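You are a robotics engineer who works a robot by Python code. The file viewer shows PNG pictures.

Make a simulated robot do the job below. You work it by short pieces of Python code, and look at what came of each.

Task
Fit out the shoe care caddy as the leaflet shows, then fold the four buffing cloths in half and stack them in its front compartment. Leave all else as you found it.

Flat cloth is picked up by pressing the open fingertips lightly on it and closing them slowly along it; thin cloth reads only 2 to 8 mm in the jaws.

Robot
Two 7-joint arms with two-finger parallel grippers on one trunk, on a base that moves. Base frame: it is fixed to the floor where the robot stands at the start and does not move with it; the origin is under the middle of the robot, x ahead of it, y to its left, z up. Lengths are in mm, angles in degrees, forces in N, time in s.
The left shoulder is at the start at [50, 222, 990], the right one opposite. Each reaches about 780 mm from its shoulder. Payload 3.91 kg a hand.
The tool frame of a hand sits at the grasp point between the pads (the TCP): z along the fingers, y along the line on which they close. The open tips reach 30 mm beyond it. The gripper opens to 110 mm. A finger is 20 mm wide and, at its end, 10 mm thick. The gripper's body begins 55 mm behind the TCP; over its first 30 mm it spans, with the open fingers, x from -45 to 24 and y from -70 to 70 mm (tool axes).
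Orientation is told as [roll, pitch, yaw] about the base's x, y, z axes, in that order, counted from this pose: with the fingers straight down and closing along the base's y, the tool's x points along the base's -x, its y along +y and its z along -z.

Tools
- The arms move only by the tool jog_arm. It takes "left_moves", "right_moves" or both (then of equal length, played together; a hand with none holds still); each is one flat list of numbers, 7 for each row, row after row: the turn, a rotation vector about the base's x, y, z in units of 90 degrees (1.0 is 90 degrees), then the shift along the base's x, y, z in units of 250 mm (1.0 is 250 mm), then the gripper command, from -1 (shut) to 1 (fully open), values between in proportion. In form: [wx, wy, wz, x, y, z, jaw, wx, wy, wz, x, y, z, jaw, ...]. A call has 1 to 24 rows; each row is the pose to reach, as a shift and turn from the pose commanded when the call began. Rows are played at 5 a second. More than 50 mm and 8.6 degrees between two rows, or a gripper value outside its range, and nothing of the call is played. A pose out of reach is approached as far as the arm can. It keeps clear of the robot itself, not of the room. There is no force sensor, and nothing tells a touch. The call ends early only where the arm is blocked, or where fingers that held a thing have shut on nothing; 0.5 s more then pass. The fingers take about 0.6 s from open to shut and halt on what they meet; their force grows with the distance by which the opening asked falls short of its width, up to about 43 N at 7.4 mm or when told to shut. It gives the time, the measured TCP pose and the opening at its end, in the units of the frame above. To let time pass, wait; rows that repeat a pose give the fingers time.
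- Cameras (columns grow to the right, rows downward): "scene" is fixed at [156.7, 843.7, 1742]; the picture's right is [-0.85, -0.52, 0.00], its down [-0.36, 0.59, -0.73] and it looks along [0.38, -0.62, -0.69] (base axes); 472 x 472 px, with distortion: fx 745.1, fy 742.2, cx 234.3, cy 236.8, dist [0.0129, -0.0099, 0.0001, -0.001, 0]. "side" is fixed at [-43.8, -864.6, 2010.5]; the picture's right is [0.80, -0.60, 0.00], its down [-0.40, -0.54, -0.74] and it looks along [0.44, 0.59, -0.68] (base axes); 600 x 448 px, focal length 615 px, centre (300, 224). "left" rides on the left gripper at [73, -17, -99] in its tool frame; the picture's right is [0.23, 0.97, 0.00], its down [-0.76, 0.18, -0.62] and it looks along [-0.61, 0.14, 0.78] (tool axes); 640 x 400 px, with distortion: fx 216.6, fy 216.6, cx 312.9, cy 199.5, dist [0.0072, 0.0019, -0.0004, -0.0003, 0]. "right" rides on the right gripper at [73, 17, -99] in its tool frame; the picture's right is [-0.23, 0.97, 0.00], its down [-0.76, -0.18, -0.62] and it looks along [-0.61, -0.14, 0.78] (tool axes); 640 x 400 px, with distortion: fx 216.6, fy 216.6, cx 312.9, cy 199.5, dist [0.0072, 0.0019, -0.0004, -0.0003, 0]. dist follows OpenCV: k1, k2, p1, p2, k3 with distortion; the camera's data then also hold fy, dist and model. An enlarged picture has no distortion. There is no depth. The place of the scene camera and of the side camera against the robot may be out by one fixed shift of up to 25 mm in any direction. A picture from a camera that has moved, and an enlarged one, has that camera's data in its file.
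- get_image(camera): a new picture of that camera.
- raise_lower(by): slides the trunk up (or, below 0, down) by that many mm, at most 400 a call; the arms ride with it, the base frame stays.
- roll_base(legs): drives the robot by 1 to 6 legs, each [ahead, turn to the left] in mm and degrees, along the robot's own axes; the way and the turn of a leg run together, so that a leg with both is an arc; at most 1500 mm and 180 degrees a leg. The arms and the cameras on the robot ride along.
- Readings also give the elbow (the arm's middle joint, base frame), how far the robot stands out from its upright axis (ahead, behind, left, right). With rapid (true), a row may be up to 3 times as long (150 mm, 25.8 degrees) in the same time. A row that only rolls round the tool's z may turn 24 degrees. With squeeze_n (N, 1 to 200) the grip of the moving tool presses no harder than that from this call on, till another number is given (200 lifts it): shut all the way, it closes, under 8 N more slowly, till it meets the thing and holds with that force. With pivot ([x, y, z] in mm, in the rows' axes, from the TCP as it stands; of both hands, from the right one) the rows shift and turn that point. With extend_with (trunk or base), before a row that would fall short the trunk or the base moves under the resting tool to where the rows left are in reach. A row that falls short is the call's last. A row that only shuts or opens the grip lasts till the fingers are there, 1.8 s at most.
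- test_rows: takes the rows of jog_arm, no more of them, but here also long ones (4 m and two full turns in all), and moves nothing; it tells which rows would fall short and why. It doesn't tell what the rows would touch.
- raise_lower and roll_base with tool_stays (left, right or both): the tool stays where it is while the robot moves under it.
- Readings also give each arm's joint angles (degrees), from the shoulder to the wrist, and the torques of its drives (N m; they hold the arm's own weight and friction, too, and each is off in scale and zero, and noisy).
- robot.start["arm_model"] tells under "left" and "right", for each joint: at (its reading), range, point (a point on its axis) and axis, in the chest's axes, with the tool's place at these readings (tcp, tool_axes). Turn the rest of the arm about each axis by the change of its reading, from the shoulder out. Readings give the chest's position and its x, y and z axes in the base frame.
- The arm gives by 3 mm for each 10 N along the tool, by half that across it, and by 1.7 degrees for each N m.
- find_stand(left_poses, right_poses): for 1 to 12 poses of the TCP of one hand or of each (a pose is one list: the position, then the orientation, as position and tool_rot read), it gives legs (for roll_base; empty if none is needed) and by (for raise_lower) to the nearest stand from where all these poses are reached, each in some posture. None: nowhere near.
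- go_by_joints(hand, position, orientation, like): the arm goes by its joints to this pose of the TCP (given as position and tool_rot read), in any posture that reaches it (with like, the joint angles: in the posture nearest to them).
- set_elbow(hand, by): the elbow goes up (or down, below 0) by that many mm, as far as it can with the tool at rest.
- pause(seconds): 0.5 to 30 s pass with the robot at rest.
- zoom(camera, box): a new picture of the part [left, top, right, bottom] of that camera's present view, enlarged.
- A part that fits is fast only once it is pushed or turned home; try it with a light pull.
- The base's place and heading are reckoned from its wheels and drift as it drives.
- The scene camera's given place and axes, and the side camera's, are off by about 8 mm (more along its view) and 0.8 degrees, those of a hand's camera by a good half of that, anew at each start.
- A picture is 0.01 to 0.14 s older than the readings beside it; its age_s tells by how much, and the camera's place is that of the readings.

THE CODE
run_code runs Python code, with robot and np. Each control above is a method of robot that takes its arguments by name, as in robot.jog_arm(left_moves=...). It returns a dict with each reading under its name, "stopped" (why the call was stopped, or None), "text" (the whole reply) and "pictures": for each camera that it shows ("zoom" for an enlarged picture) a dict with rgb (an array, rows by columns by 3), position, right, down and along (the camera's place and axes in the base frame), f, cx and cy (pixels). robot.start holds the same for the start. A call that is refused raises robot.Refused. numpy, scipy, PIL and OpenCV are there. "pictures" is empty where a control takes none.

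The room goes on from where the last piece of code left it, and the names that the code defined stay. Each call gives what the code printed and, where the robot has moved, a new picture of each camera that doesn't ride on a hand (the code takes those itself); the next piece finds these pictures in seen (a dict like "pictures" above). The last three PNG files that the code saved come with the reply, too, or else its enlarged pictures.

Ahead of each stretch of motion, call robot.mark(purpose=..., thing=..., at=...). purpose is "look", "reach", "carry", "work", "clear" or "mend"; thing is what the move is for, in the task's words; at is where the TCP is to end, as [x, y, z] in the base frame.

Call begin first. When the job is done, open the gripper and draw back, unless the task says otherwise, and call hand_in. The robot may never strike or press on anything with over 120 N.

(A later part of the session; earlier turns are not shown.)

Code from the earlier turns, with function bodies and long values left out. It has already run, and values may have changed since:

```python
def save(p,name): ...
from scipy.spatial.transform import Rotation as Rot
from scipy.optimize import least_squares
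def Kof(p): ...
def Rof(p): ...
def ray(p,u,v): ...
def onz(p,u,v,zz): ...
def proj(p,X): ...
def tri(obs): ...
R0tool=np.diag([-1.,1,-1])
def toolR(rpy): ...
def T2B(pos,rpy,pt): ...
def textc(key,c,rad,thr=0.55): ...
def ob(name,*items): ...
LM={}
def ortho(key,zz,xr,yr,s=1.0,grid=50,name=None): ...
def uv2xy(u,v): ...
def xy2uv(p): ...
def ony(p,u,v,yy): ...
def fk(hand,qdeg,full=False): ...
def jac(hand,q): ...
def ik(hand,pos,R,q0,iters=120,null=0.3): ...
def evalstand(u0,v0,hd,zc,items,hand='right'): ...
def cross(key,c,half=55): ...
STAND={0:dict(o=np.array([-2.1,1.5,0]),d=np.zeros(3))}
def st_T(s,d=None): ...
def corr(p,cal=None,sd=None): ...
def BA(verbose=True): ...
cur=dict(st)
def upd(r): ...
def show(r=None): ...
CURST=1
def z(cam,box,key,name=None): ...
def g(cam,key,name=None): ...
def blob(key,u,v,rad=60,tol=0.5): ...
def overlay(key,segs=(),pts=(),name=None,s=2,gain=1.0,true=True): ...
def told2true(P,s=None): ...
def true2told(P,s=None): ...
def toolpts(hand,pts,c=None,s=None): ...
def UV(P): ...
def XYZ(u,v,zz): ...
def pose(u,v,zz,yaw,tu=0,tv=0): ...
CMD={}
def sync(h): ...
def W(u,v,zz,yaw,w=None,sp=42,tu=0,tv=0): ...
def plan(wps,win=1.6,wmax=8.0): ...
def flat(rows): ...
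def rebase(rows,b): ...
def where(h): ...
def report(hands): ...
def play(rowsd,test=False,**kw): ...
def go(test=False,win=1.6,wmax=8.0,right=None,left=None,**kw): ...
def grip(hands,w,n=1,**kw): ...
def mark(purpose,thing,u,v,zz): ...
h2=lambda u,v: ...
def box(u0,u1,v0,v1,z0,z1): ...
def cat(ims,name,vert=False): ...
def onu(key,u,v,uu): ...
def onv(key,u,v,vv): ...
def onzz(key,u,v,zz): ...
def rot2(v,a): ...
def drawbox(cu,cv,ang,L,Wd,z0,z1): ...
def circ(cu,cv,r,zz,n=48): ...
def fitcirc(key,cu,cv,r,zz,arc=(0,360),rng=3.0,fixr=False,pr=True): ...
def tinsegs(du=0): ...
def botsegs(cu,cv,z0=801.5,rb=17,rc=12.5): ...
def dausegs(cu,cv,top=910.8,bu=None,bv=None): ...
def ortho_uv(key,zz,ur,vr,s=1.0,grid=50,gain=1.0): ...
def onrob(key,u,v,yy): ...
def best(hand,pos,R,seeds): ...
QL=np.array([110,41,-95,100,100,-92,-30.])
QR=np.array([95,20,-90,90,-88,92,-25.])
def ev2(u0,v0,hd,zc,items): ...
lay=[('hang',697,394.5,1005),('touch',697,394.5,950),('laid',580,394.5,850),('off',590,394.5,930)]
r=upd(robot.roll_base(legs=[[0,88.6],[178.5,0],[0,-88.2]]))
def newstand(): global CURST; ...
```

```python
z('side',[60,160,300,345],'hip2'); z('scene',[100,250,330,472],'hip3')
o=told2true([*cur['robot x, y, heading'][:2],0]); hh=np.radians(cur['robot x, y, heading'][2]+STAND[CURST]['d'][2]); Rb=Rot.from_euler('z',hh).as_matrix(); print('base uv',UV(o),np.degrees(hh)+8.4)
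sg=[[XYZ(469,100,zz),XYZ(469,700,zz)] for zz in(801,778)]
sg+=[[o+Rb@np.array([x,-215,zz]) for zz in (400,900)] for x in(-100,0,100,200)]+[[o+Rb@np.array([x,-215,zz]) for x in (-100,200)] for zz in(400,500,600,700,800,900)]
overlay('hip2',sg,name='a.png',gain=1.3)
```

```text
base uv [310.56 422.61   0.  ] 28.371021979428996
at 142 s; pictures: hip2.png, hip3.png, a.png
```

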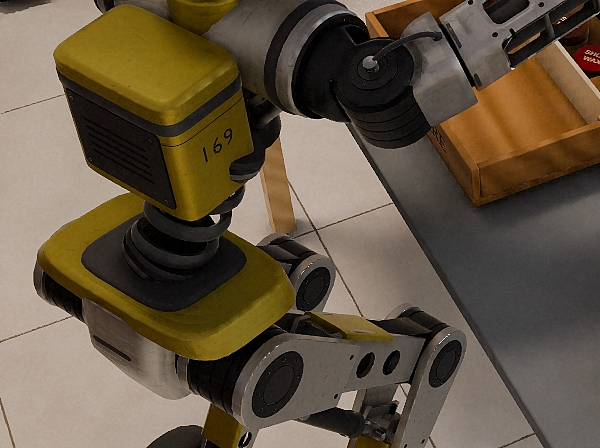

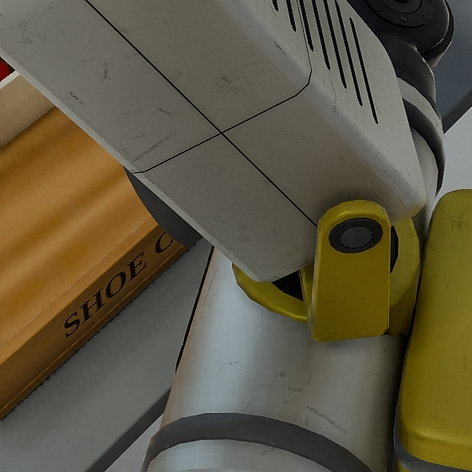

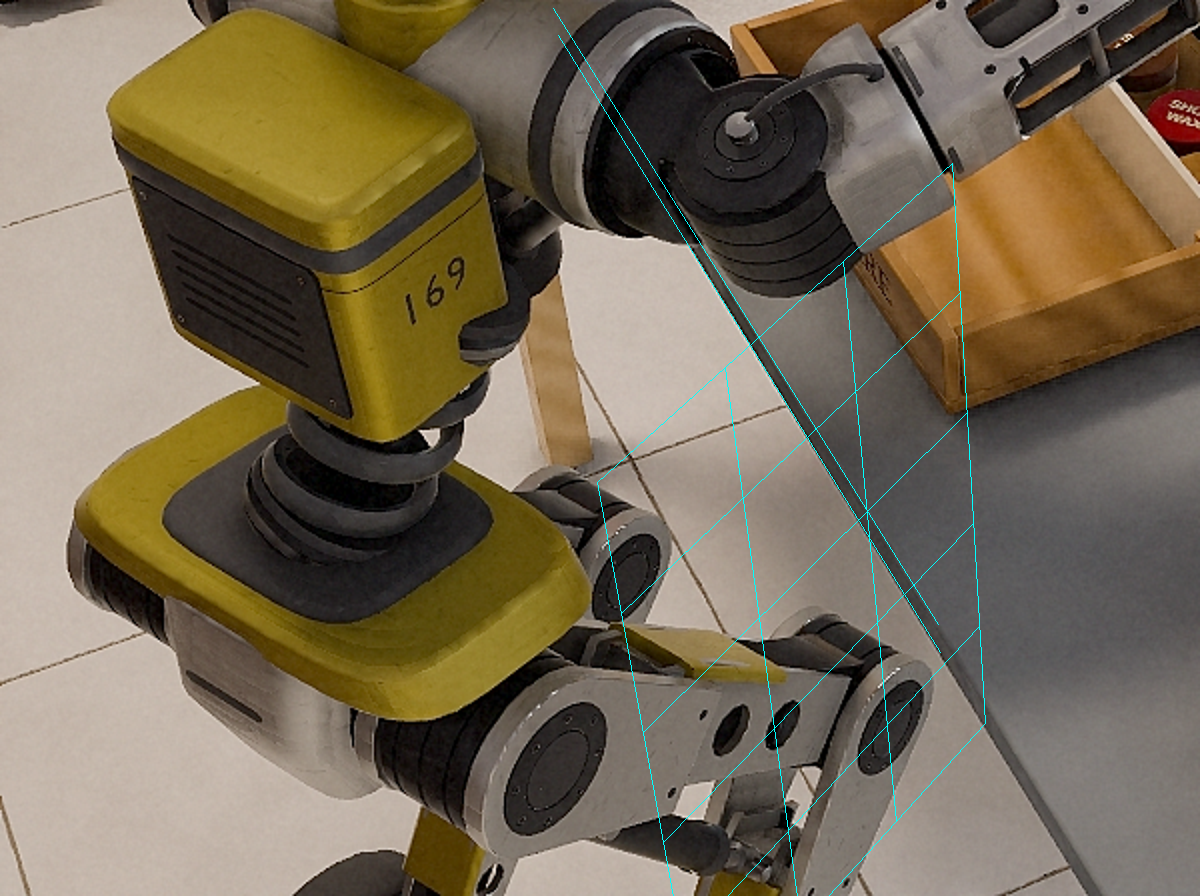

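```python
lay=[('over',640,520,1005),('hang',690,394.5,975),('touch',697,394.5,945),('laid',580,394.5,850),('off',590,410,930)]
for zc in(995,):
  for s in[(300,775,-27,zc),(305,750,-24,zc)]:
    print(s,'f',s[0]+90*np.cos(np.radians(s[2]))+166*abs(np.sin(np.radians(s[2])))); ev2(*s,[('white',610,703,832),('whiteup',630,670,1005)]+lay)
  print('green'); ev2(325,767,-6,zc,[('green',880,704,832),('greenup',840,690,1000)])
  print('red/blue'); ev2(342,770,12,zc,[('red',612,985,832),('redup',640,975,990),('blue',882,983,832),('blueup',840,965,990)])
```

```text
(300, 775, -27, 995) f 455.55301013371786
white     | l e  0 m  1 j4 [ 109   53 -102  143   99  -83   25] wr[ 266  161 1022] | r e  0 m 35 j4 [ 105   17 -100  109  -78   80  -27] wr[ 352   -8 1022]
whiteup   | l e  0 m 19 j6 [133  44 -95 120 129 -96  14] wr[ 299  141 1195] | r e  0 m 23 j6 [ 129   18 -101   92  -53   92  -46] wr[ 385  -28 1195]
over      | l e  0 m 22 j6 [127  16 -97  92 126 -93  12] wr[ 376   12 1195] | r e  0 m 19 j6 [ 128   31 -109   84  -58   96  -68] wr[ 462 -157 1195]
hang      | l e  0 m 14 j2 [116  -9 -99  49 118 -97  -5] wr[ 477  -77 1165] | r e  0 m 16 j6 [ 117   27 -110   53  -67   99  -94] wr[ 563 -247 1165]
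touch     | l e  0 m 15 j2 [112  -8 -99  52 115 -95  -4] wr[ 483  -74 1135] | r e  0 m 18 j6 [ 113   28 -108   55  -70   97  -92] wr[ 570 -243 1135]
laid      | l e  0 m 14 j2 [104  -9 -97  77 106 -84  22] wr[ 379 -127 1040] | r e  0 m 25 j6 [ 105   56 -102   95  -82   90  -79] wr[ 465 -297 1040]
off       | l e  0 m 17 j2 [115  -6 -96  77 116 -88  18] wr[ 381 -109 1120] | r e  0 m 20 j6 [ 119   51 -107   91  -72   95  -79] wr[ 467 -278 1120]
(305, 750, -24, 995) f 454.7373739384169
white     | l e  2 m  0 j4 [ 109   55 -102  144   99  -83   22] wr[ 261  168 1022] | r e  0 m 32 j4 [ 106   17 -100  112  -78   80  -21] wr[ 336   -6 1022]
whiteup   | l e  0 m 18 j6 [134  45 -94 121 130 -97  11] wr[ 291  146 1195] | r e  0 m 24 j6 [130  19 -99  96 -52  91 -40] wr[ 368  -28 1195]
over      | l e  0 m 22 j6 [127  17 -96  95 126 -93  11] wr[ 361   13 1195] | r e  0 m 19 j6 [ 130   35 -108   90  -58   96  -62] wr[ 438 -161 1195]
hang      | l e  0 m 16 j2 [117  -7 -98  56 119 -96  -3] wr[ 458  -81 1165] | r e  0 m 17 j6 [ 120   34 -111   65  -66   98  -86] wr[ 535 -255 1165]
touch     | l e  0 m 17 j2 [114  -6 -98  58 116 -93  -2] wr[ 464  -79 1135] | r e  0 m 19 j6 [ 116   35 -109   66  -69   96  -85] wr[ 541 -252 1135]
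laid      | l e  0 m 15 j2 [105  -8 -97  83 106 -83  23] wr[ 357 -126 1040] | r e  0 m 24 j6 [ 105   61 -101  103  -82   91  -73] wr[ 434 -300 1040]
off       | l e  0 m 18 j2 [116  -5 -95  81 117 -87  19] wr[ 360 -108 1120] | r e  0 m 19 j6 [ 120   56 -107   99  -72   96  -72] wr[ 437 -281 1120]
green
green     | l e  0 m 29 j6 [  99   16 -101   65  102  -86  -37] wr[ 549   90 1022] | r e  0 m 28 j6 [  98   14 -101   57  -79   87  -54] wr[ 568  -99 1022]
greenup   | l e  0 m 17 j6 [ 121   13 -105   62  120  -98  -37] wr[ 510   72 1190] | r e  0 m 17 j6 [ 122   16 -109   59  -59   98  -56] wr[ 530 -117 1190]
red/blue
red       | l e  0 m 13 j4 [ 105   68 -101  131   96  -89  -40] wr[ 329  247 1022] | r e  0 m 26 j2 [106   3 -98 109 -77  79  26] wr[ 289   61 1022]
redup     | l e  0 m 15 j6 [ 134   56 -105  113  121 -100  -45] wr[ 354  231 1180] | r e  0 m 27 j6 [128   8 -94  97 -52  88   9] wr[ 314   46 1180]
blue      | l e  0 m 27 j6 [  97   22 -101   52  100  -88  -72] wr[ 592  189 1022] | r e  0 m 22 j2 [ 97  -1 -99  48 -79  88 -30] wr[ 553    3 1022]
blueup    | l e  0 m 16 j6 [ 119   22 -108   58  116  -99  -69] wr[ 547  180 1180] | r e  0 m 18 j6 [ 119    2 -105   54  -58   97  -28] wr[ 508   -6 1180]
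at 142 s; pictures: none, as the robot has not moved
```

```python
mark('reach','white buffing cloth',610,608,832)
r=upd(robot.roll_base(legs=[[-75,0],[0,61.6],[352.7,0],[61.7,-114]])); print(r['text'])
newstand(); report(['left','right'])
def basepose():
    o=told2true([*cur['robot x, y, heading'][:2],0]); return UV(o)[:2],cur['robot x, y, heading'][2]+STAND[CURST]['d'][2]+8.4
print(basepose())
g('right','R12'); g('left','L4')
```

```text
clock: 152.5
left_position: [890.1, 769.9, 1034.2]
left_tool_rot: [0.0, 0.1, -33.4]
left_width: 109.9
left_joint angles: [-19.4, 134.5, 34.9, 94.6, 132.1, -93.4, 27.3]
left_joint torques: [9.26, 3.99, 3.36, -3.82, 0.01, 0.03, 0.02]
left_elbow: [737.0, 1012.0, 1194.0]
right_position: [676.3, 423.2, 970.1]
right_tool_rot: [-0.4, 0.0, -122.8]
right_width: 45.3
right_joint angles: [110.2, 30.3, -84.4, 97.3, -69.9, 103.2, -20.4]
right_joint torques: [11.06, 1.06, 5.29, -2.25, 0.22, -0.07, -0.1]
right_elbow: [443.0, 271.0, 1088.9]
trunk travel left (down, up): [-237.0, 246.0]
robot x, y, heading: [389.4, 728.0, -33.2]
stands out: [470.0, 290.0, 500.0, 420.0]
chest position: [387.6, 732.2, 995.0]
chest axes: [[0.835, -0.5502, -0.0002], [0.5502, 0.835, -0.0001], [0.0002, 0.0, 1.0]]
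left uvz [ 769.7  882.4 1034.2] rpy [ -0.    0.1 -24.7] w 109.9 meas-cmd [0. 0. 0.] q [-19 134  35  95 132 -93  27] elb [ 581. 1109. 1194.] t 152.5
right uvz [610.6 507.4 970.1] rpy [  -0.4    0.  -114.1] w 45.3 meas-cmd [0. 0. 0.] q [110  30 -84  97 -70 103 -20] elb [ 399.  333. 1089.] t 152.5
(array([281.03, 765.47]), np.float64(-24.52897802057101))
at 152 s; pictures: scene, side, R12.png, L4.png
```

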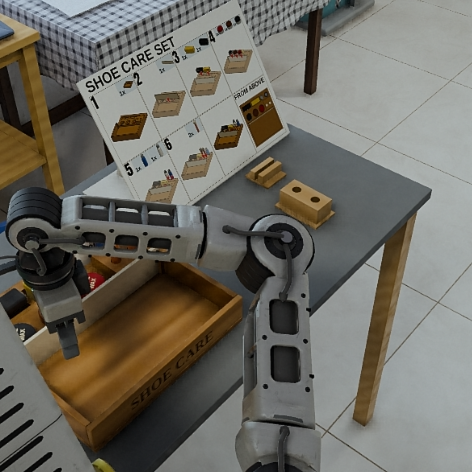

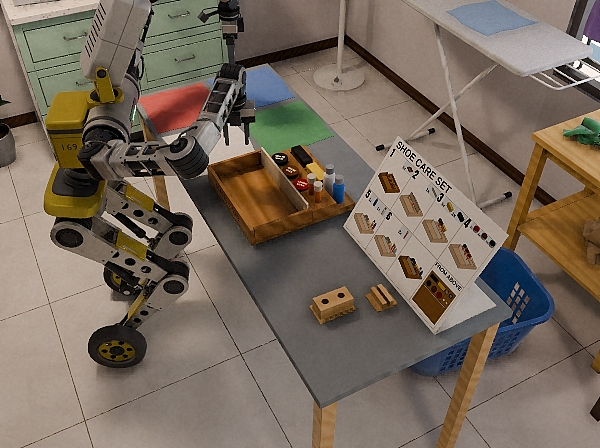

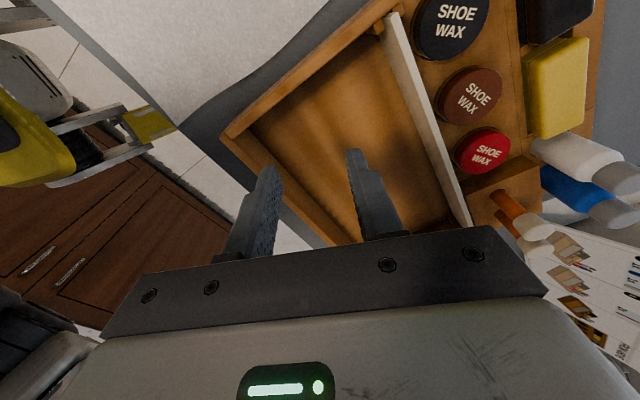

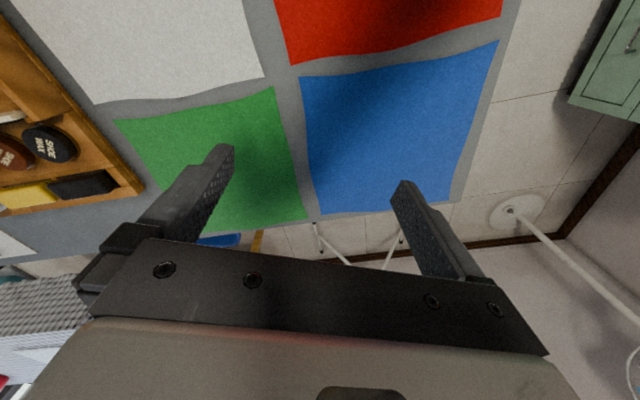

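```python
REF=dict(wFL=(740,824,802),wFR=(728,574,802),gNL=(752,831,802),gNR=(751,582,802),gFL=(1003,825,802),gFR=(1003,577,802),rFL=(734,1109,802),rFR=(733,860,802),bNL=(758,1115,802),bNR=(748,866,802),bFR=(999,855,802))
REF['cFL']=tuple(UV(LM['cFLt'])+[0,-1.7,0]); REF['cFR']=tuple(UV(LM['cFRt'])+[-0.5,-1.7,0]); REF['dvL']=(716.1,543.5,875); REF['dvR']=(715.6,245.5,875)
print(REF['cFL'],REF['cFR'])
def register(obs):
    S=STAND[CURST]; d0=S['d'].copy()
    def f(d):
        S['d']=d; return np.concatenate([(onzz(k,u,v,REF[n][2])[:2]-np.array(REF[n][:2])) for n,k,u,v in obs]+[(d-d0)/[40,40,2]])
    s=least_squares(f,d0,loss='soft_l1',f_scale=2); S['d']=s.x; print('stand',CURST,d0,'->',s.x,'res',s.fun[:-3].round(0)); print(basepose())
register([('wFL','L4',264,77),('wFR','L4',96,104),('gNL','L4',273,86),('gNR','L4',114,121),('gFL','L4',306,218),('rFR','L4',291,65),('rFL','L4',501,17),('bNR','L4',298,77),('bNL','L4',498,41),('bFR','L4',321,213),('cFL','R12',219.5,137),('dvL','R12',391,12)])
cat([ortho_uv('L3',802,(440,780),(520,1160),1.5),ortho_uv('R12',802,(440,780),(520,900),1.5,gain=1.5)],'a.png')
cat([ortho_uv('dc',802,(440,780),(520,1160),1.5),ortho_uv('L0',802,(440,780),(520,900),1.5)],'b.png')
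report(['left','right'])
```

```text
(np.float64(539.8520856582836), np.float64(553.3641336978518), np.float64(860.4476137098831)) (np.float64(539.0915938739925), np.float64(235.68014677022597), np.float64(859.7293957166588))
stand 3 [  0.44 -11.79   0.27] -> [ 10.35 -19.4    1.25] res [-1. -2. -1.  3.  0. -0.  2.  1. -1. -3.  0.  1.  1.  1.  0.  1.  0. -1. -5.  0.  3. -1. -1. -0.]
(array([291.95, 759.39]), np.float64(-23.549057211588817))
left uvz [ 778.5  884.6 1034.2] rpy [ -0.    0.1 -23.7] w 109.9 meas-cmd [0. 0. 0.] q [-19 134  35  95 132 -93  27] elb [ 581. 1109. 1194.] t 152.5
right uvz [625.9 507.  970.1] rpy [  -0.4    0.  -113.1] w 45.3 meas-cmd [0. 0. 0.] q [110  30 -84  97 -70 103 -20] elb [ 399.  333. 1089.] t 152.5
at 152 s; pictures: a.png, b.png
```

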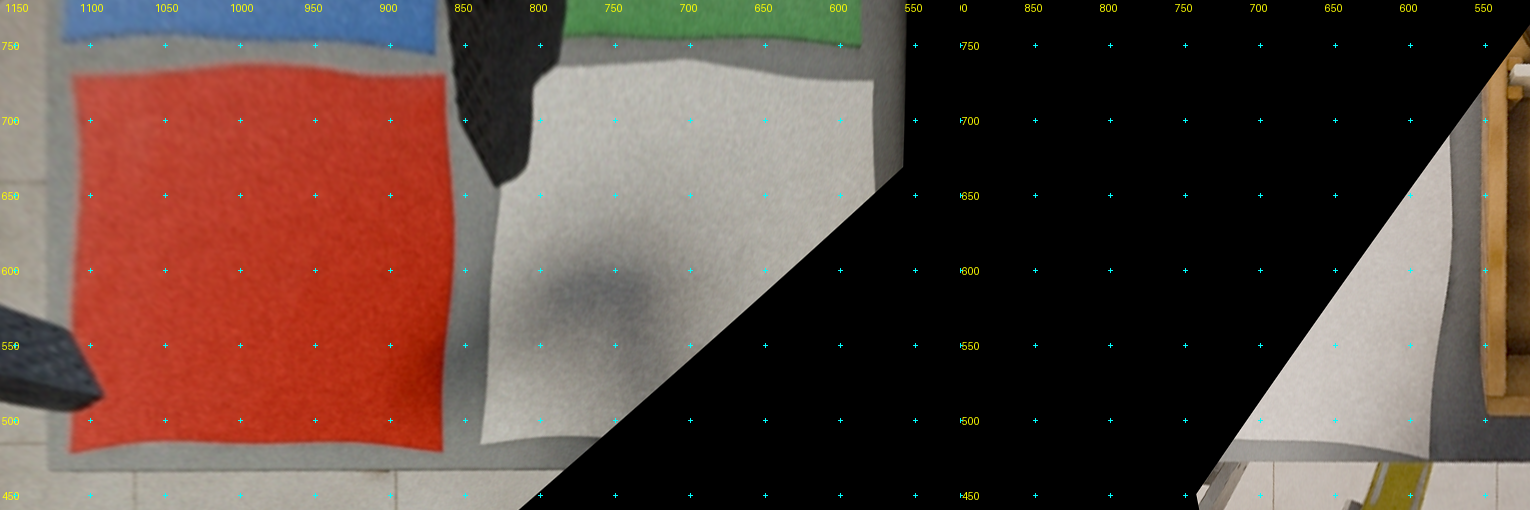

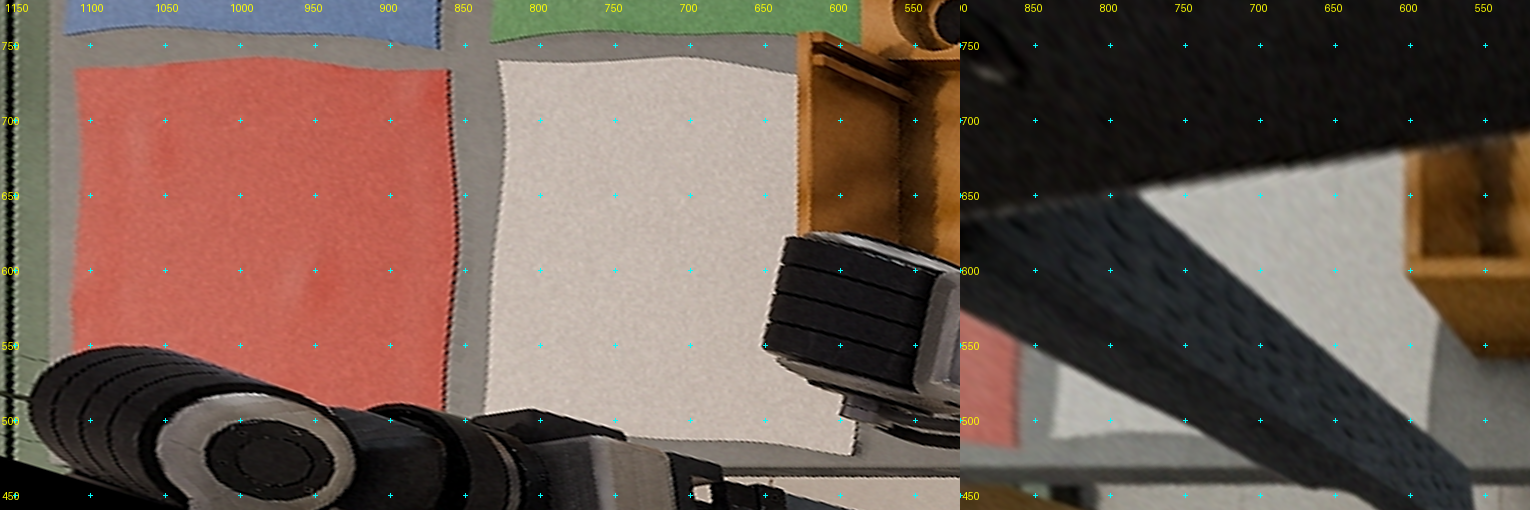

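```python
def rpy_of(R): return [float(x) for x in Rot.from_matrix(R@R0tool.T).as_euler('xyz',degrees=True)]
p_,R_=pose(614.5,798,935,-92.7)
ch=np.array(cur['chest position']); ca=np.array(cur['chest axes'])
q,err,mg,P=ik('left',ca@(p_-ch),ca@R_,[120,50,-100,130,110,-90,20],60); print(q,err,mg,P[3])
mark('reach','white buffing cloth',614.5,798,832)
r=upd(robot.go_by_joints(hand='left',position=[float(x) for x in p_],orientation=rpy_of(R_),like=[float(x) for x in q])); print(r['text'])
sync('left'); sync('right'); report(['left','right'])
g('left','L5')
```

```text
[126.2   51.41 -97.69 132.22 120.5  -90.65  10.48] 1.4364896845713948e-13 [ 43.8   74.41  49.31  11.78  43.5   24.35 161.52] [213.9  442.45 116.62]
clock: 157.7
left_position: [713.7, 711.4, 935.4]
left_tool_rot: [-0.2, 0.1, -102.5]
left_width: 109.9
left_joint angles: [125.8, 51.3, -97.3, 132.0, 120.6, -91.0, 10.4]
left_joint torques: [8.0, -1.69, 3.28, -3.3, 0.06, -0.07, 0.0]
left_elbow: [810.0, 983.0, 1111.0]
right_position: [676.2, 423.0, 970.1]
right_tool_rot: [-0.4, 0.0, -122.8]
right_width: 45.3
right_joint angles: [110.5, 30.3, -84.9, 97.3, -69.6, 102.8, -20.5]
right_joint torques: [10.65, 1.84, 5.11, -2.29, 0.21, -0.12, -0.11]
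right_elbow: [442.0, 271.0, 1090.0]
trunk travel left (down, up): [-237.0, 246.0]
robot x, y, heading: [389.4, 728.0, -33.2]
stands out: [470.0, 290.0, 500.0, 420.0]
chest position: [387.5, 732.1, 995.1]
chest axes: [[0.835, -0.5502, -0.0001], [0.5502, 0.835, 0.0001], [0.0, -0.0002, 1.0]]
left uvz [614.4 797.4 935.4] rpy [ -0.2   0.1 -92.8] w 109.9 meas-cmd [0. 0. 0.] q [126  51 -97 132 121 -91  10] elb [ 658. 1091. 1111.] t 157.7
right uvz [625.8 506.8 970.1] rpy [  -0.4    0.  -113.1] w 45.3 meas-cmd [0. 0. 0.] q [110  30 -85  97 -70 103 -20] elb [ 398.  333. 1090.] t 157.7
at 158 s; pictures: scene, side, L5.png
```

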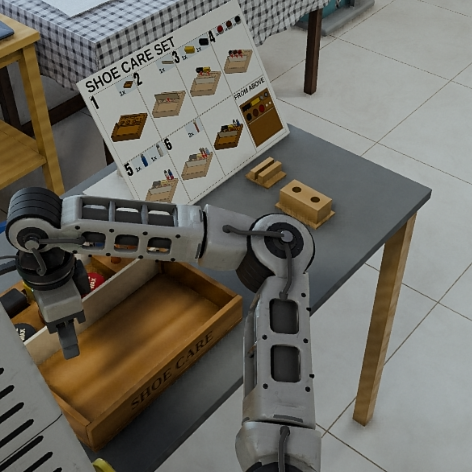

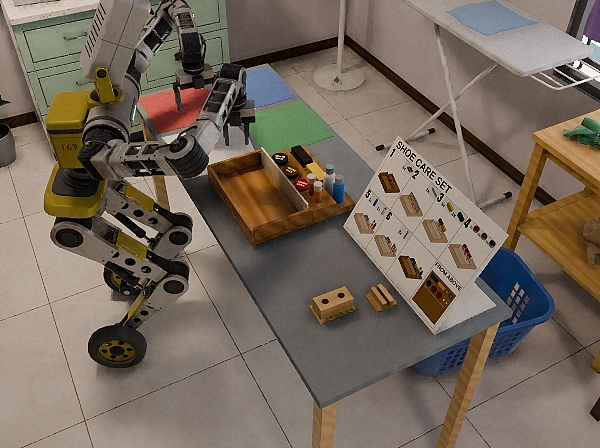

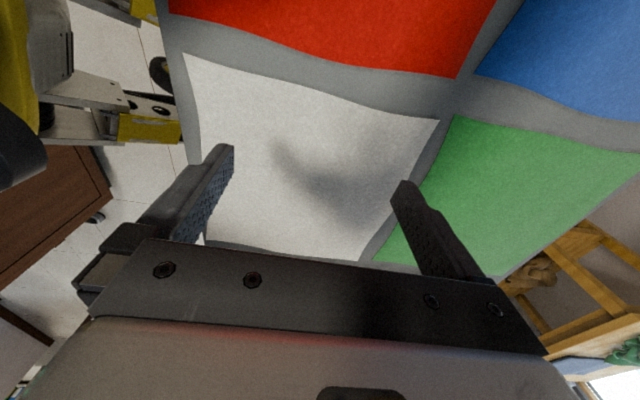

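```python
C={n:onzz('L5',*p,802) for n,p in dict(NL=(182,53),FL=(440,120),FR=(360,259),NR=(206,240)).items()}; print(C)
print('mid left',(C['NL']+C['FL'])/2,'mid right',(C['NR']+C['FR'])/2)
rows=plan({'right':[W(608,600,925,-95,44,sp=35),W(605.5,610,880,-92.7,44,sp=30),W(605.5,610,842,-92.7,44,sp=20),W(605.5,610,831,-92.7,44,sp=6)],
           'left':[W(614.5,798,915,-92.7,60,sp=35),W(614.5,798,880,-92.7,44,sp=30),W(614.5,798,842,-92.7,44,sp=20),W(614.5,798,831,-92.7,44,sp=6)]},win=1.2)
play(rows,test=True)
```

```text
{'NL': array([486.66, 836.67, 802.  ]), 'FL': array([740.6 , 822.25, 802.  ]), 'FR': array([730.9 , 579.11, 802.  ]), 'NR': array([474.5 , 583.85, 802.  ])}
mid left [613.63 829.46 802.  ] mid right [602.7  581.48 802.  ]
10 rows; every row is in reach
at 158 s; pictures: scene, side
```

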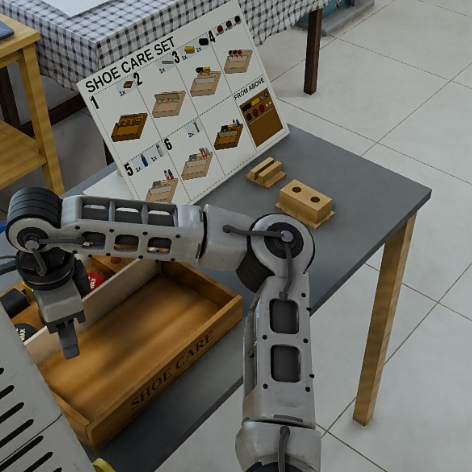

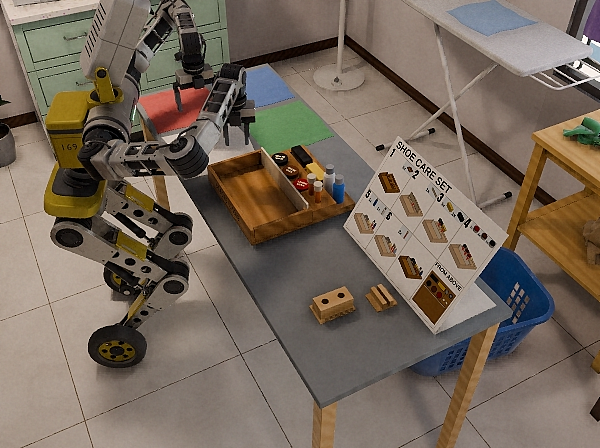

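```python
mark('reach','white buffing cloth',605,610,832)
rows=plan({'right':[W(608,600,925,-95,44,sp=35),W(605,610,880,-92.7,44,sp=30),W(605,610,842,-92.7,44,sp=20),W(605,610,830.5,-92.7,44,sp=6)],
           'left':[W(614,798,915,-92.7,60,sp=35),W(613.5,798,880,-92.7,44,sp=30),W(613.5,798,842,-92.7,44,sp=20),W(613.5,798,830.5,-92.7,44,sp=6)]},win=1.2)
play(rows,squeeze_n=200)
print(cur['left_joint torques'],cur['right_joint torques'])
g('left','L6'); g('right','R13')
```

```text
NOTE ["left joints allow a turn about the tool's z of: [190.0, -160.0]", "right joints allow a turn about the tool's z of: [240.0, -150.0]"]
right uvz [605.1 610.8 831.4] rpy [  0.   -0.1 -92.9] w 42.3 meas-cmd [0.1 0.8 0.9] q [ 97  19 -92 110 -84  88 -20] elb [ 454.  367. 1030.] t 160.3
left uvz [613.4 798.4 831.3] rpy [  0.1   0.  -92.8] w 43.9 meas-cmd [-0.   0.4  0.8] q [ 113   52 -108  139  100  -80   16] elb [ 678. 1084. 1069.] t 160.3
[8.23, -1.65, 2.68, -1.08, 0.04, 0.08, 0.02] [9.75, 1.85, 4.79, -1.17, 0.26, -0.15, -0.05]
at 160 s; pictures: scene, side, L6.png, R13.png
```

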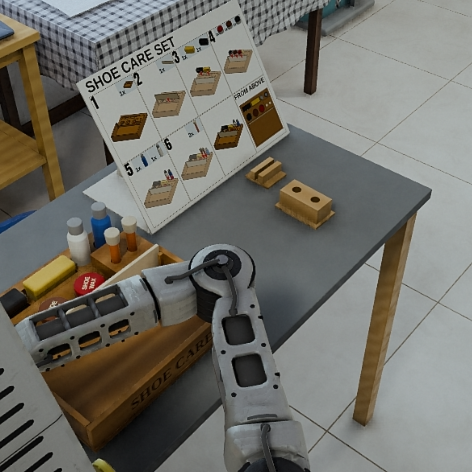

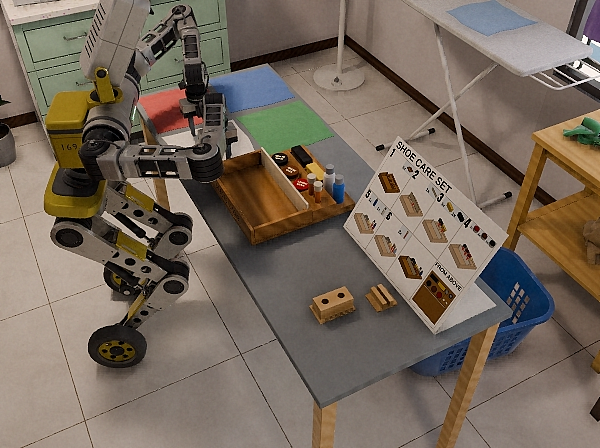

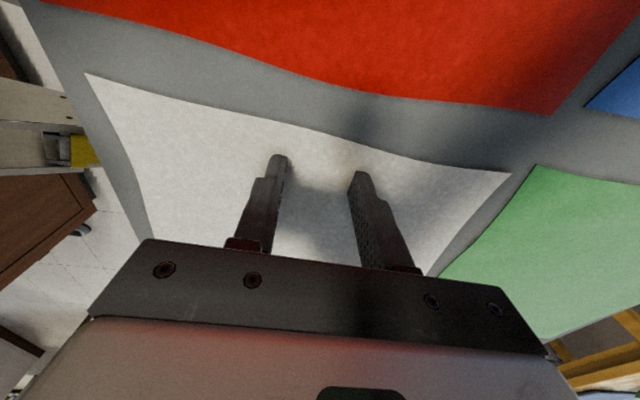

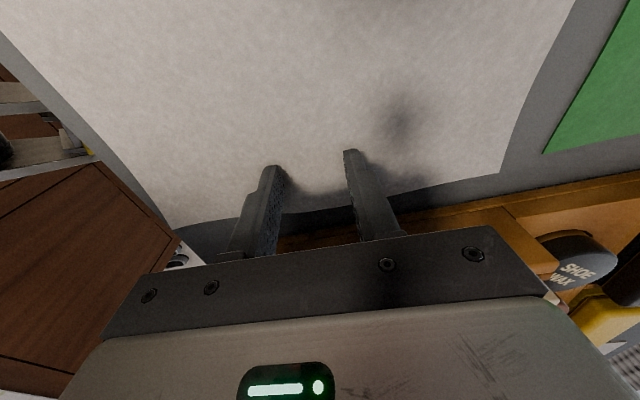

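```python
mark('work','white buffing cloth',605,610,831)
def pinch(dz=-1.2,w0=44,n=8):
    ws=np.linspace(w0,0,n+1)
    rows=np.array([[0,0,0,0,0,dz,w] for w in list(ws)+[0]],float)
    return play({'right':rows,'left':rows.copy()})
pinch()
g('left','L6'); g('right','R13'); z('side',[150,85,270,175],'a')
```

```text
NOTE ["left joints allow a turn about the tool's z of: [190.0, -160.0]", "right joints allow a turn about the tool's z of: [190.0, -150.0]"]
right uvz [604.6 610.8 831.4] rpy [  0.1   0.1 -92.8] w 2.1 meas-cmd [-0.4  0.8  2.1] q [ 97  19 -92 110 -84  88 -20] elb [ 453.  366. 1029.] t 163.2
left uvz [613.1 798.5 831.2] rpy [  0.2   0.  -92.6] w 0.0 meas-cmd [-0.4  0.5  1.9] q [ 113   52 -108  139  100  -80   16] elb [ 678. 1083. 1068.] t 163.2
at 163 s; pictures: scene, side, L6.png, R13.png, a.png
```

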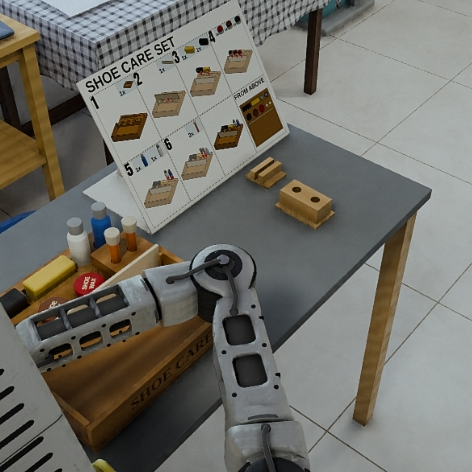

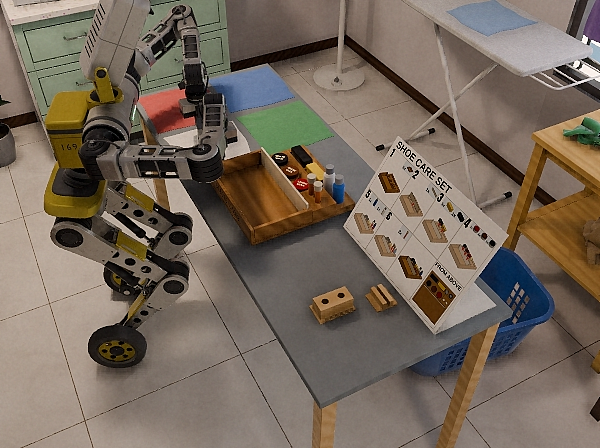

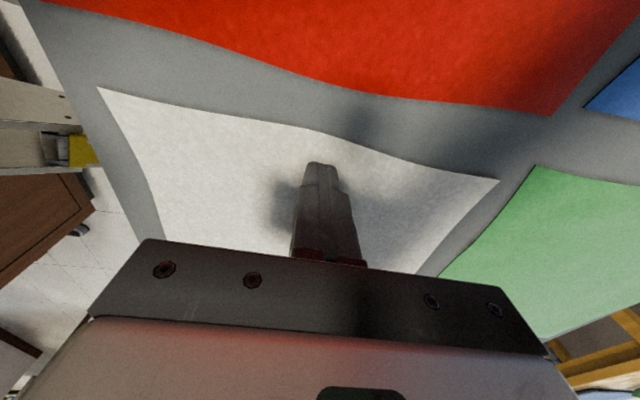

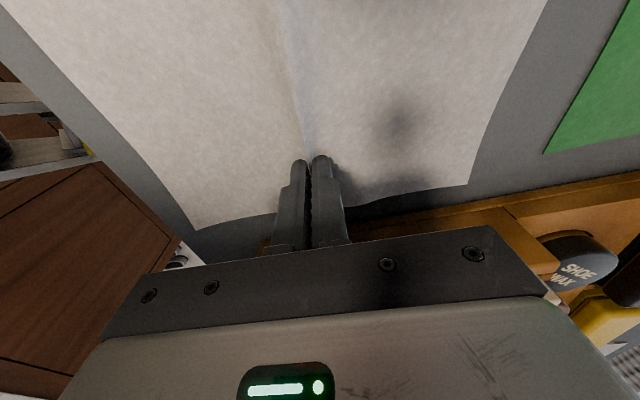

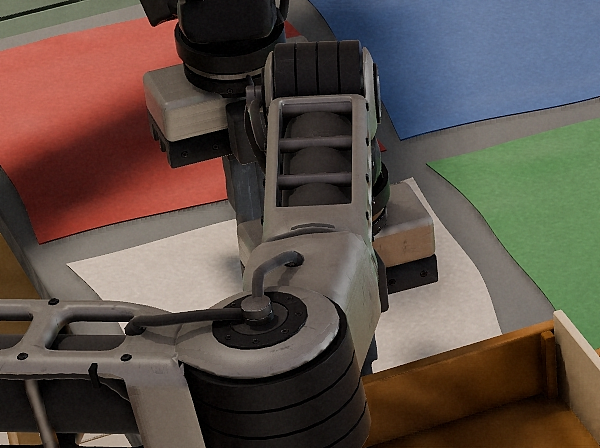

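```python
z('left',[240,110,400,210],'a0'); z('right',[230,110,390,210],'b0')
overlay('a0',name='a.png',gain=1.2); overlay('b0',name='b.png',gain=1.5)
print([onzz('L6',*p,802).round(1) for p in[(97,87),(499,180)]],[onzz('R13',*p,802).round(1) for p in[(195,230),(467,184)]])
```

```text
[array([490.3, 831.6, 802. ]), array([736.8, 816.2, 802. ])] [array([491.8, 581. , 802. ]), array([707. , 569.7, 802. ])]
at 163 s; pictures: b0.png, a.png, b.png
```

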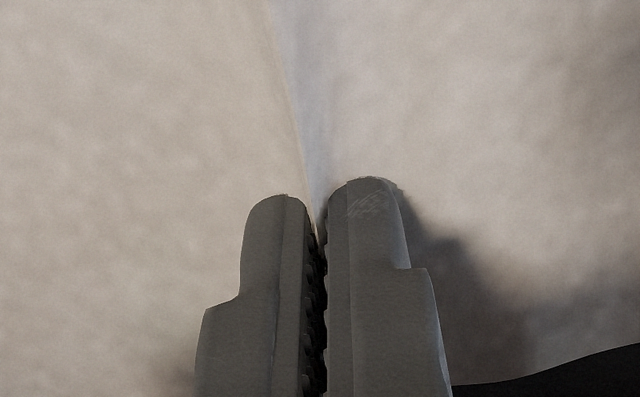

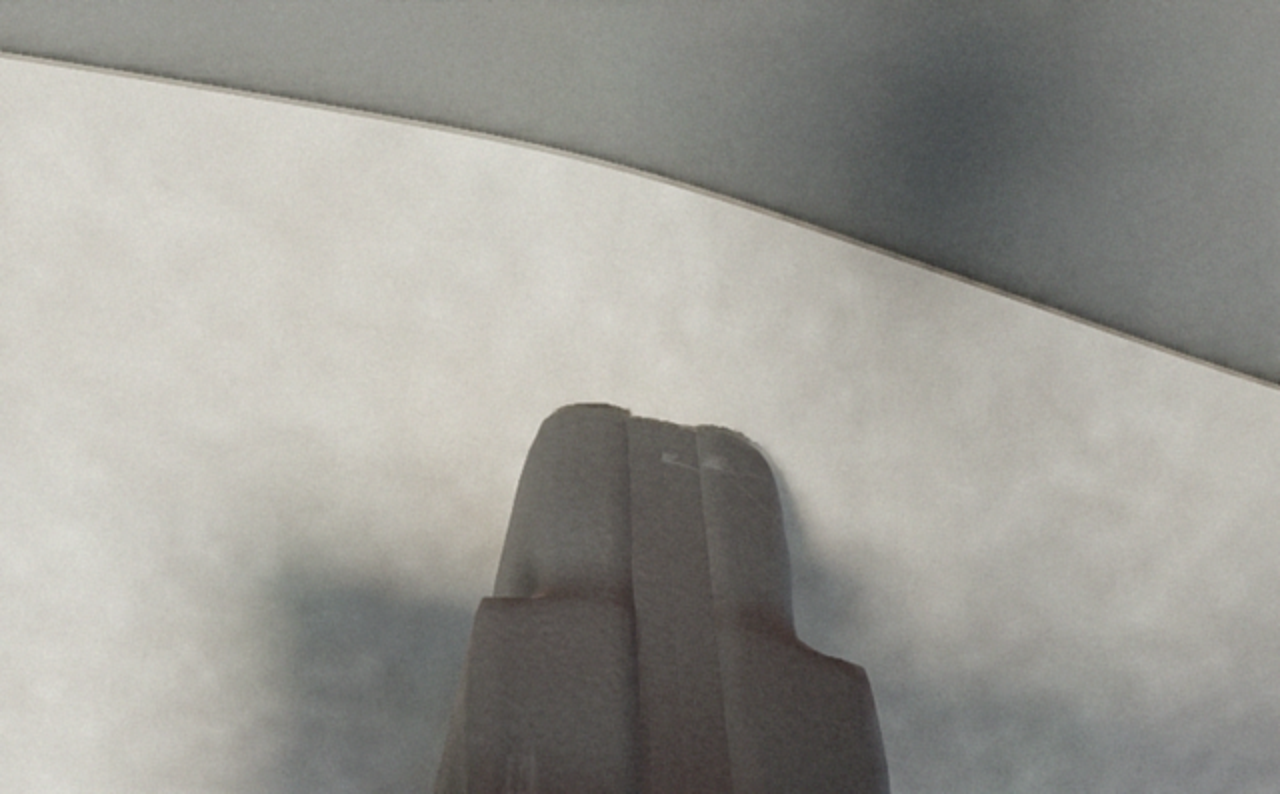

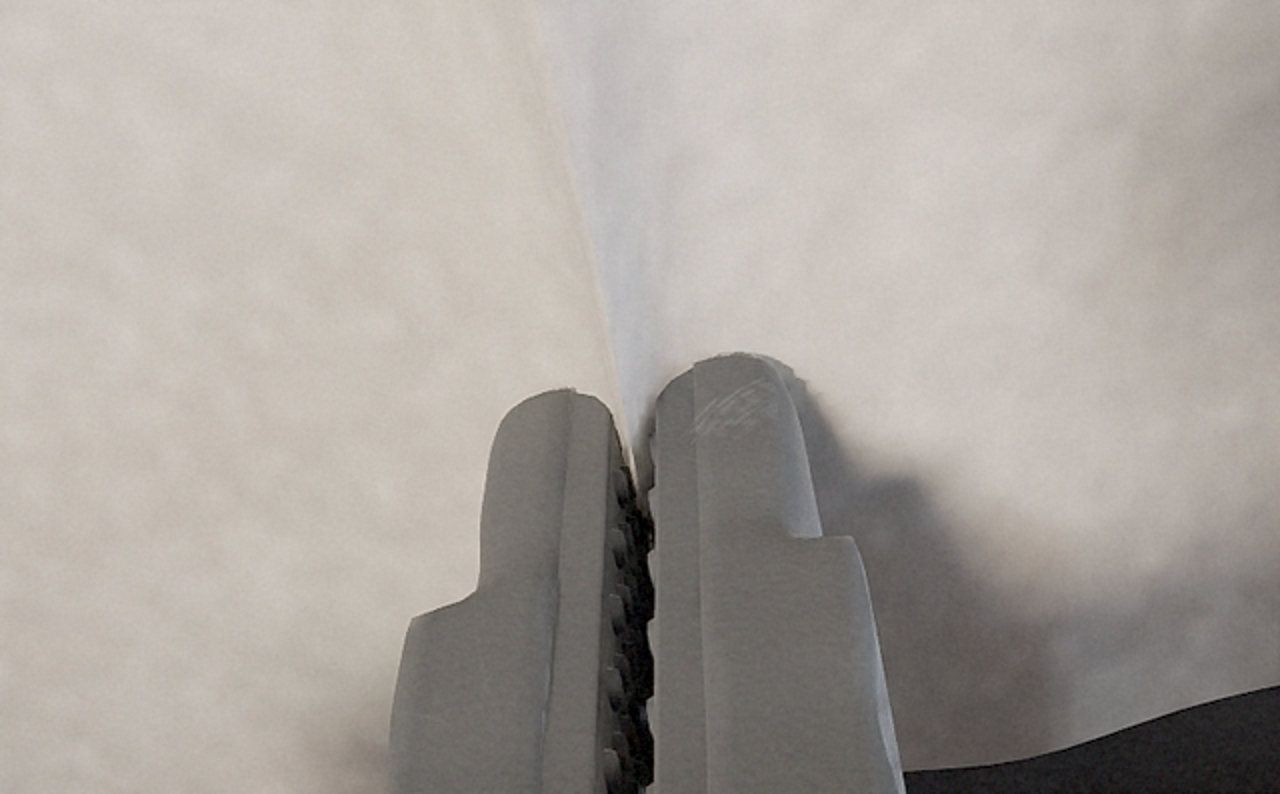

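```python
mark('mend','white buffing cloth',613.5,796,830)
go(left=[W(613.5,797,839,-92.7,0,sp=8),W(613.5,795,839,-92.7,46),dict(W(613.5,795,839,-92.7,46),t=1),W(613.5,795,827.5,-92.7,46,sp=6)],win=1.0)
ws=np.linspace(46,0,11)
play({'left':np.array([[0,0,0,0,0,0,w] for w in list(ws[1:])+[0]],float)})
g('left','L6'); z('left',[240,110,400,210],'a0'); print([onzz('L6',*p,802).round(1) for p in[(97,87),(499,180)]])
```

```text
NOTE ["left joints allow a turn about the tool's z of: [190.0, -160.0]"]
left uvz [613.4 796.1 831.2] rpy [  0.3   0.1 -92.7] w 46.0 meas-cmd [-0.   1.1  3.7] q [ 114   51 -109  139  100  -79   16] elb [ 679. 1080. 1073.] t 164.8
NOTE ["left joints allow a turn about the tool's z of: [190.0, -170.0]", 'stopped in row 5 (left hand): the held thing left the tool; the commanded pose is now the measured one']
STOPPED stopped in row 5 (left hand): the held thing left the tool; the commanded pose is now the measured one
left uvz [612.9 795.4 831.5] rpy [  0.2   0.  -92.5] w 21.9 meas-cmd [0. 0. 0.] q [ 114   51 -108  139  100  -79   16] elb [ 679. 1080. 1072.] t 167.5
[array([489.5, 828. , 802. ]), array([736.6, 813.4, 802. ])]
at 167 s; pictures: scene, side, L6.png, a0.png
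```

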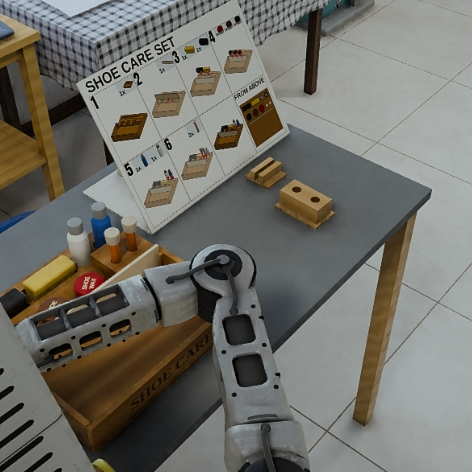

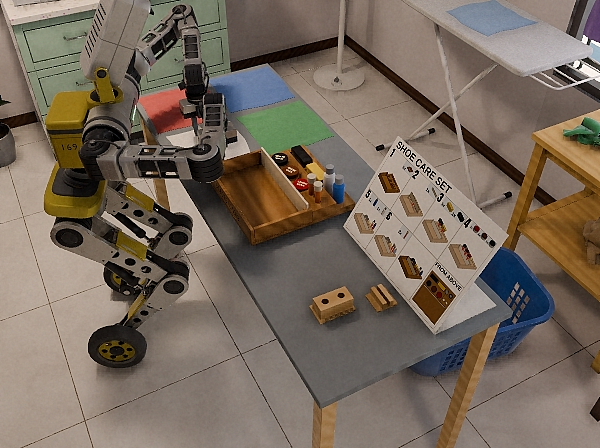

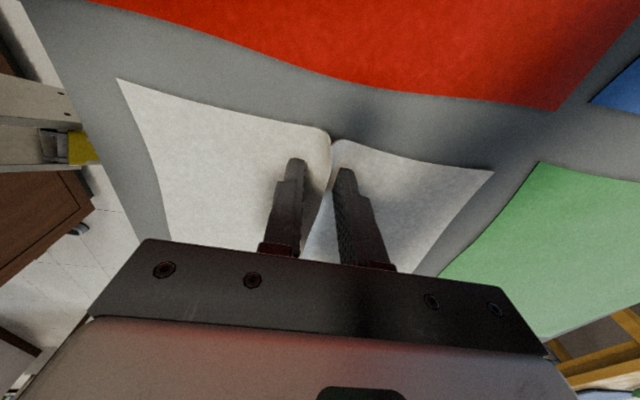

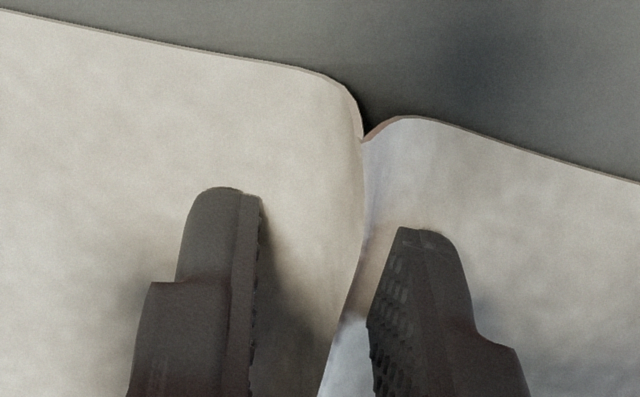

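```python
mark('work','white buffing cloth',613,795,831)
CMD['left'][2]=22
play({'left':np.array([[0,0,0,0,0,-2,w] for w in [17,12,6,0,0]],float)})
g('left','L6'); z('left',[240,110,400,210],'a0'); print(cur['right_width'])
```

```text
NOTE ["left joints allow a turn about the tool's z of: [190.0, -160.0]"]
left uvz [613.7 795.2 831.2] rpy [  0.3   0.  -92.4] w 2.1 meas-cmd [ 0.7 -0.2  1.7] q [ 114   51 -108  139  100  -79   16] elb [ 679. 1079. 1072.] t 169.0
2.1
at 169 s; pictures: scene, side, L6.png, a0.png
```

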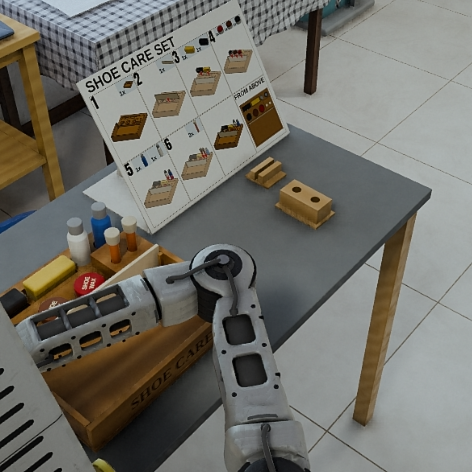

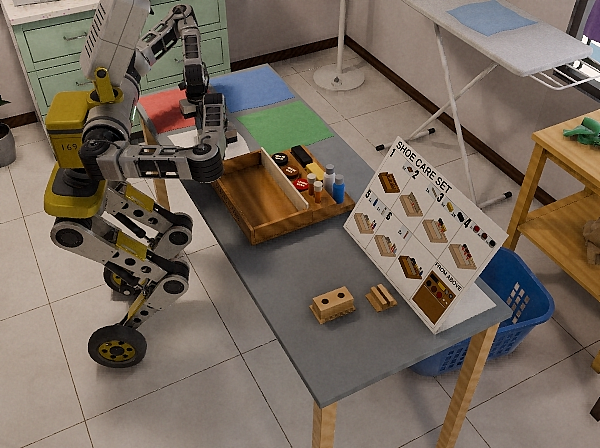

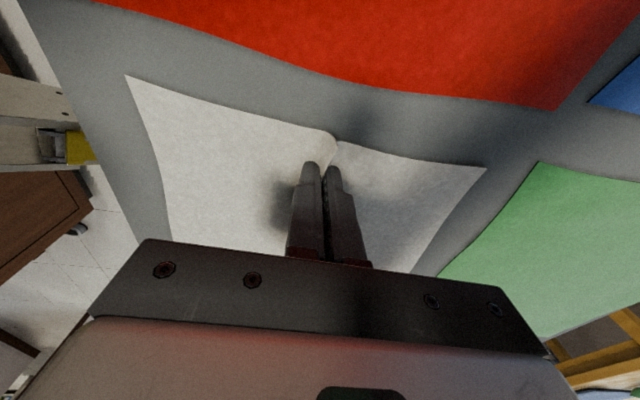

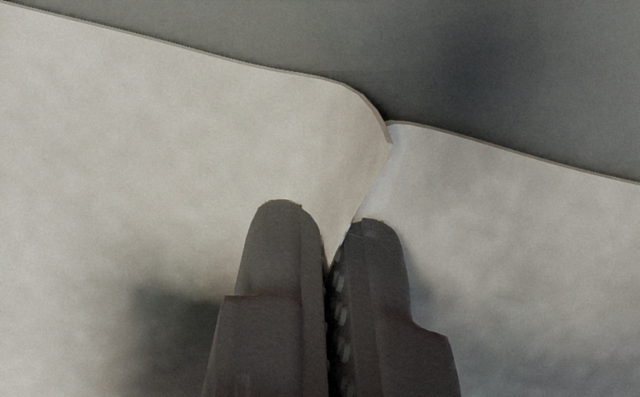

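```python
print([onzz('L6',*p,802).round(1) for p in[(125,75),(486,168)]])
PL,_=where('left'); PR,_=where('right'); SP=np.linalg.norm((PL-PR)[:2]); ang0=np.degrees(np.arctan2(-(PL-PR)[0],(PL-PR)[1])); cen=(PL+PR)/2; print(SP,ang0,cen)
def pair(wps,**kw):
    """wps: (u,v,z,ang,sp[,dict]) of the middle point; both hands keep the spacing SP"""
    L=[];R=[]
    for w in wps:
        u,v,zz,a,sp=w[:5]; ex=dict(w[5]) if len(w)>5 else {}; d=np.array([-np.sin(np.radians(a)),np.cos(np.radians(a))])*ex.pop('S',SP)/2; t_=ex.pop('t',0.05)
        L.append(dict(W(u+d[0],v+d[1]-0.4,zz,-90+a,sp=sp,**ex),t=t_)); R.append(dict(W(u-d[0],v-d[1]-0.7,zz,-90+a,sp=sp,**ex),t=t_))
    return plan({'left':L,'right':R},**kw)
mark('work','white buffing cloth',615,600,1000)
rows=pair([(cen[0],cen[1],930,ang0,22),(622,695,1003,0,28)])
play(rows,test=True); play(rows)
g('left','L7'); g('right','R14'); z('side',[150,60,290,170],'a')
```

```text
[array([506.6, 836.3, 802. ]), array([722.2, 820.4, 802. ])]
184.70544117594358 -2.8879587217128595 [609.04 703.01 831.45]
9 rows; every row is in reach
NOTE ["left joints allow a turn about the tool's z of: [190.0, -180.0]", "right joints allow a turn about the tool's z of: [250.0, -140.0]"]
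left uvz [ 622.8  787.2 1002.7] rpy [ -0.3   0.  -90. ] w 2.1 meas-cmd [ 0.8  0.3 -0.3] q [132  47 -94 121 129 -98  10] elb [ 649. 1078. 1138.] t 171.3
right uvz [ 622.4  602.3 1005.4] rpy [  0.1   0.2 -90.1] w 2.1 meas-cmd [0.4 0.3 2.4] q [115  16 -82  93 -64 103 -32] elb [ 438.  389. 1122.] t 171.3
at 172 s; pictures: scene, side, L7.png, R14.png, a.png
```

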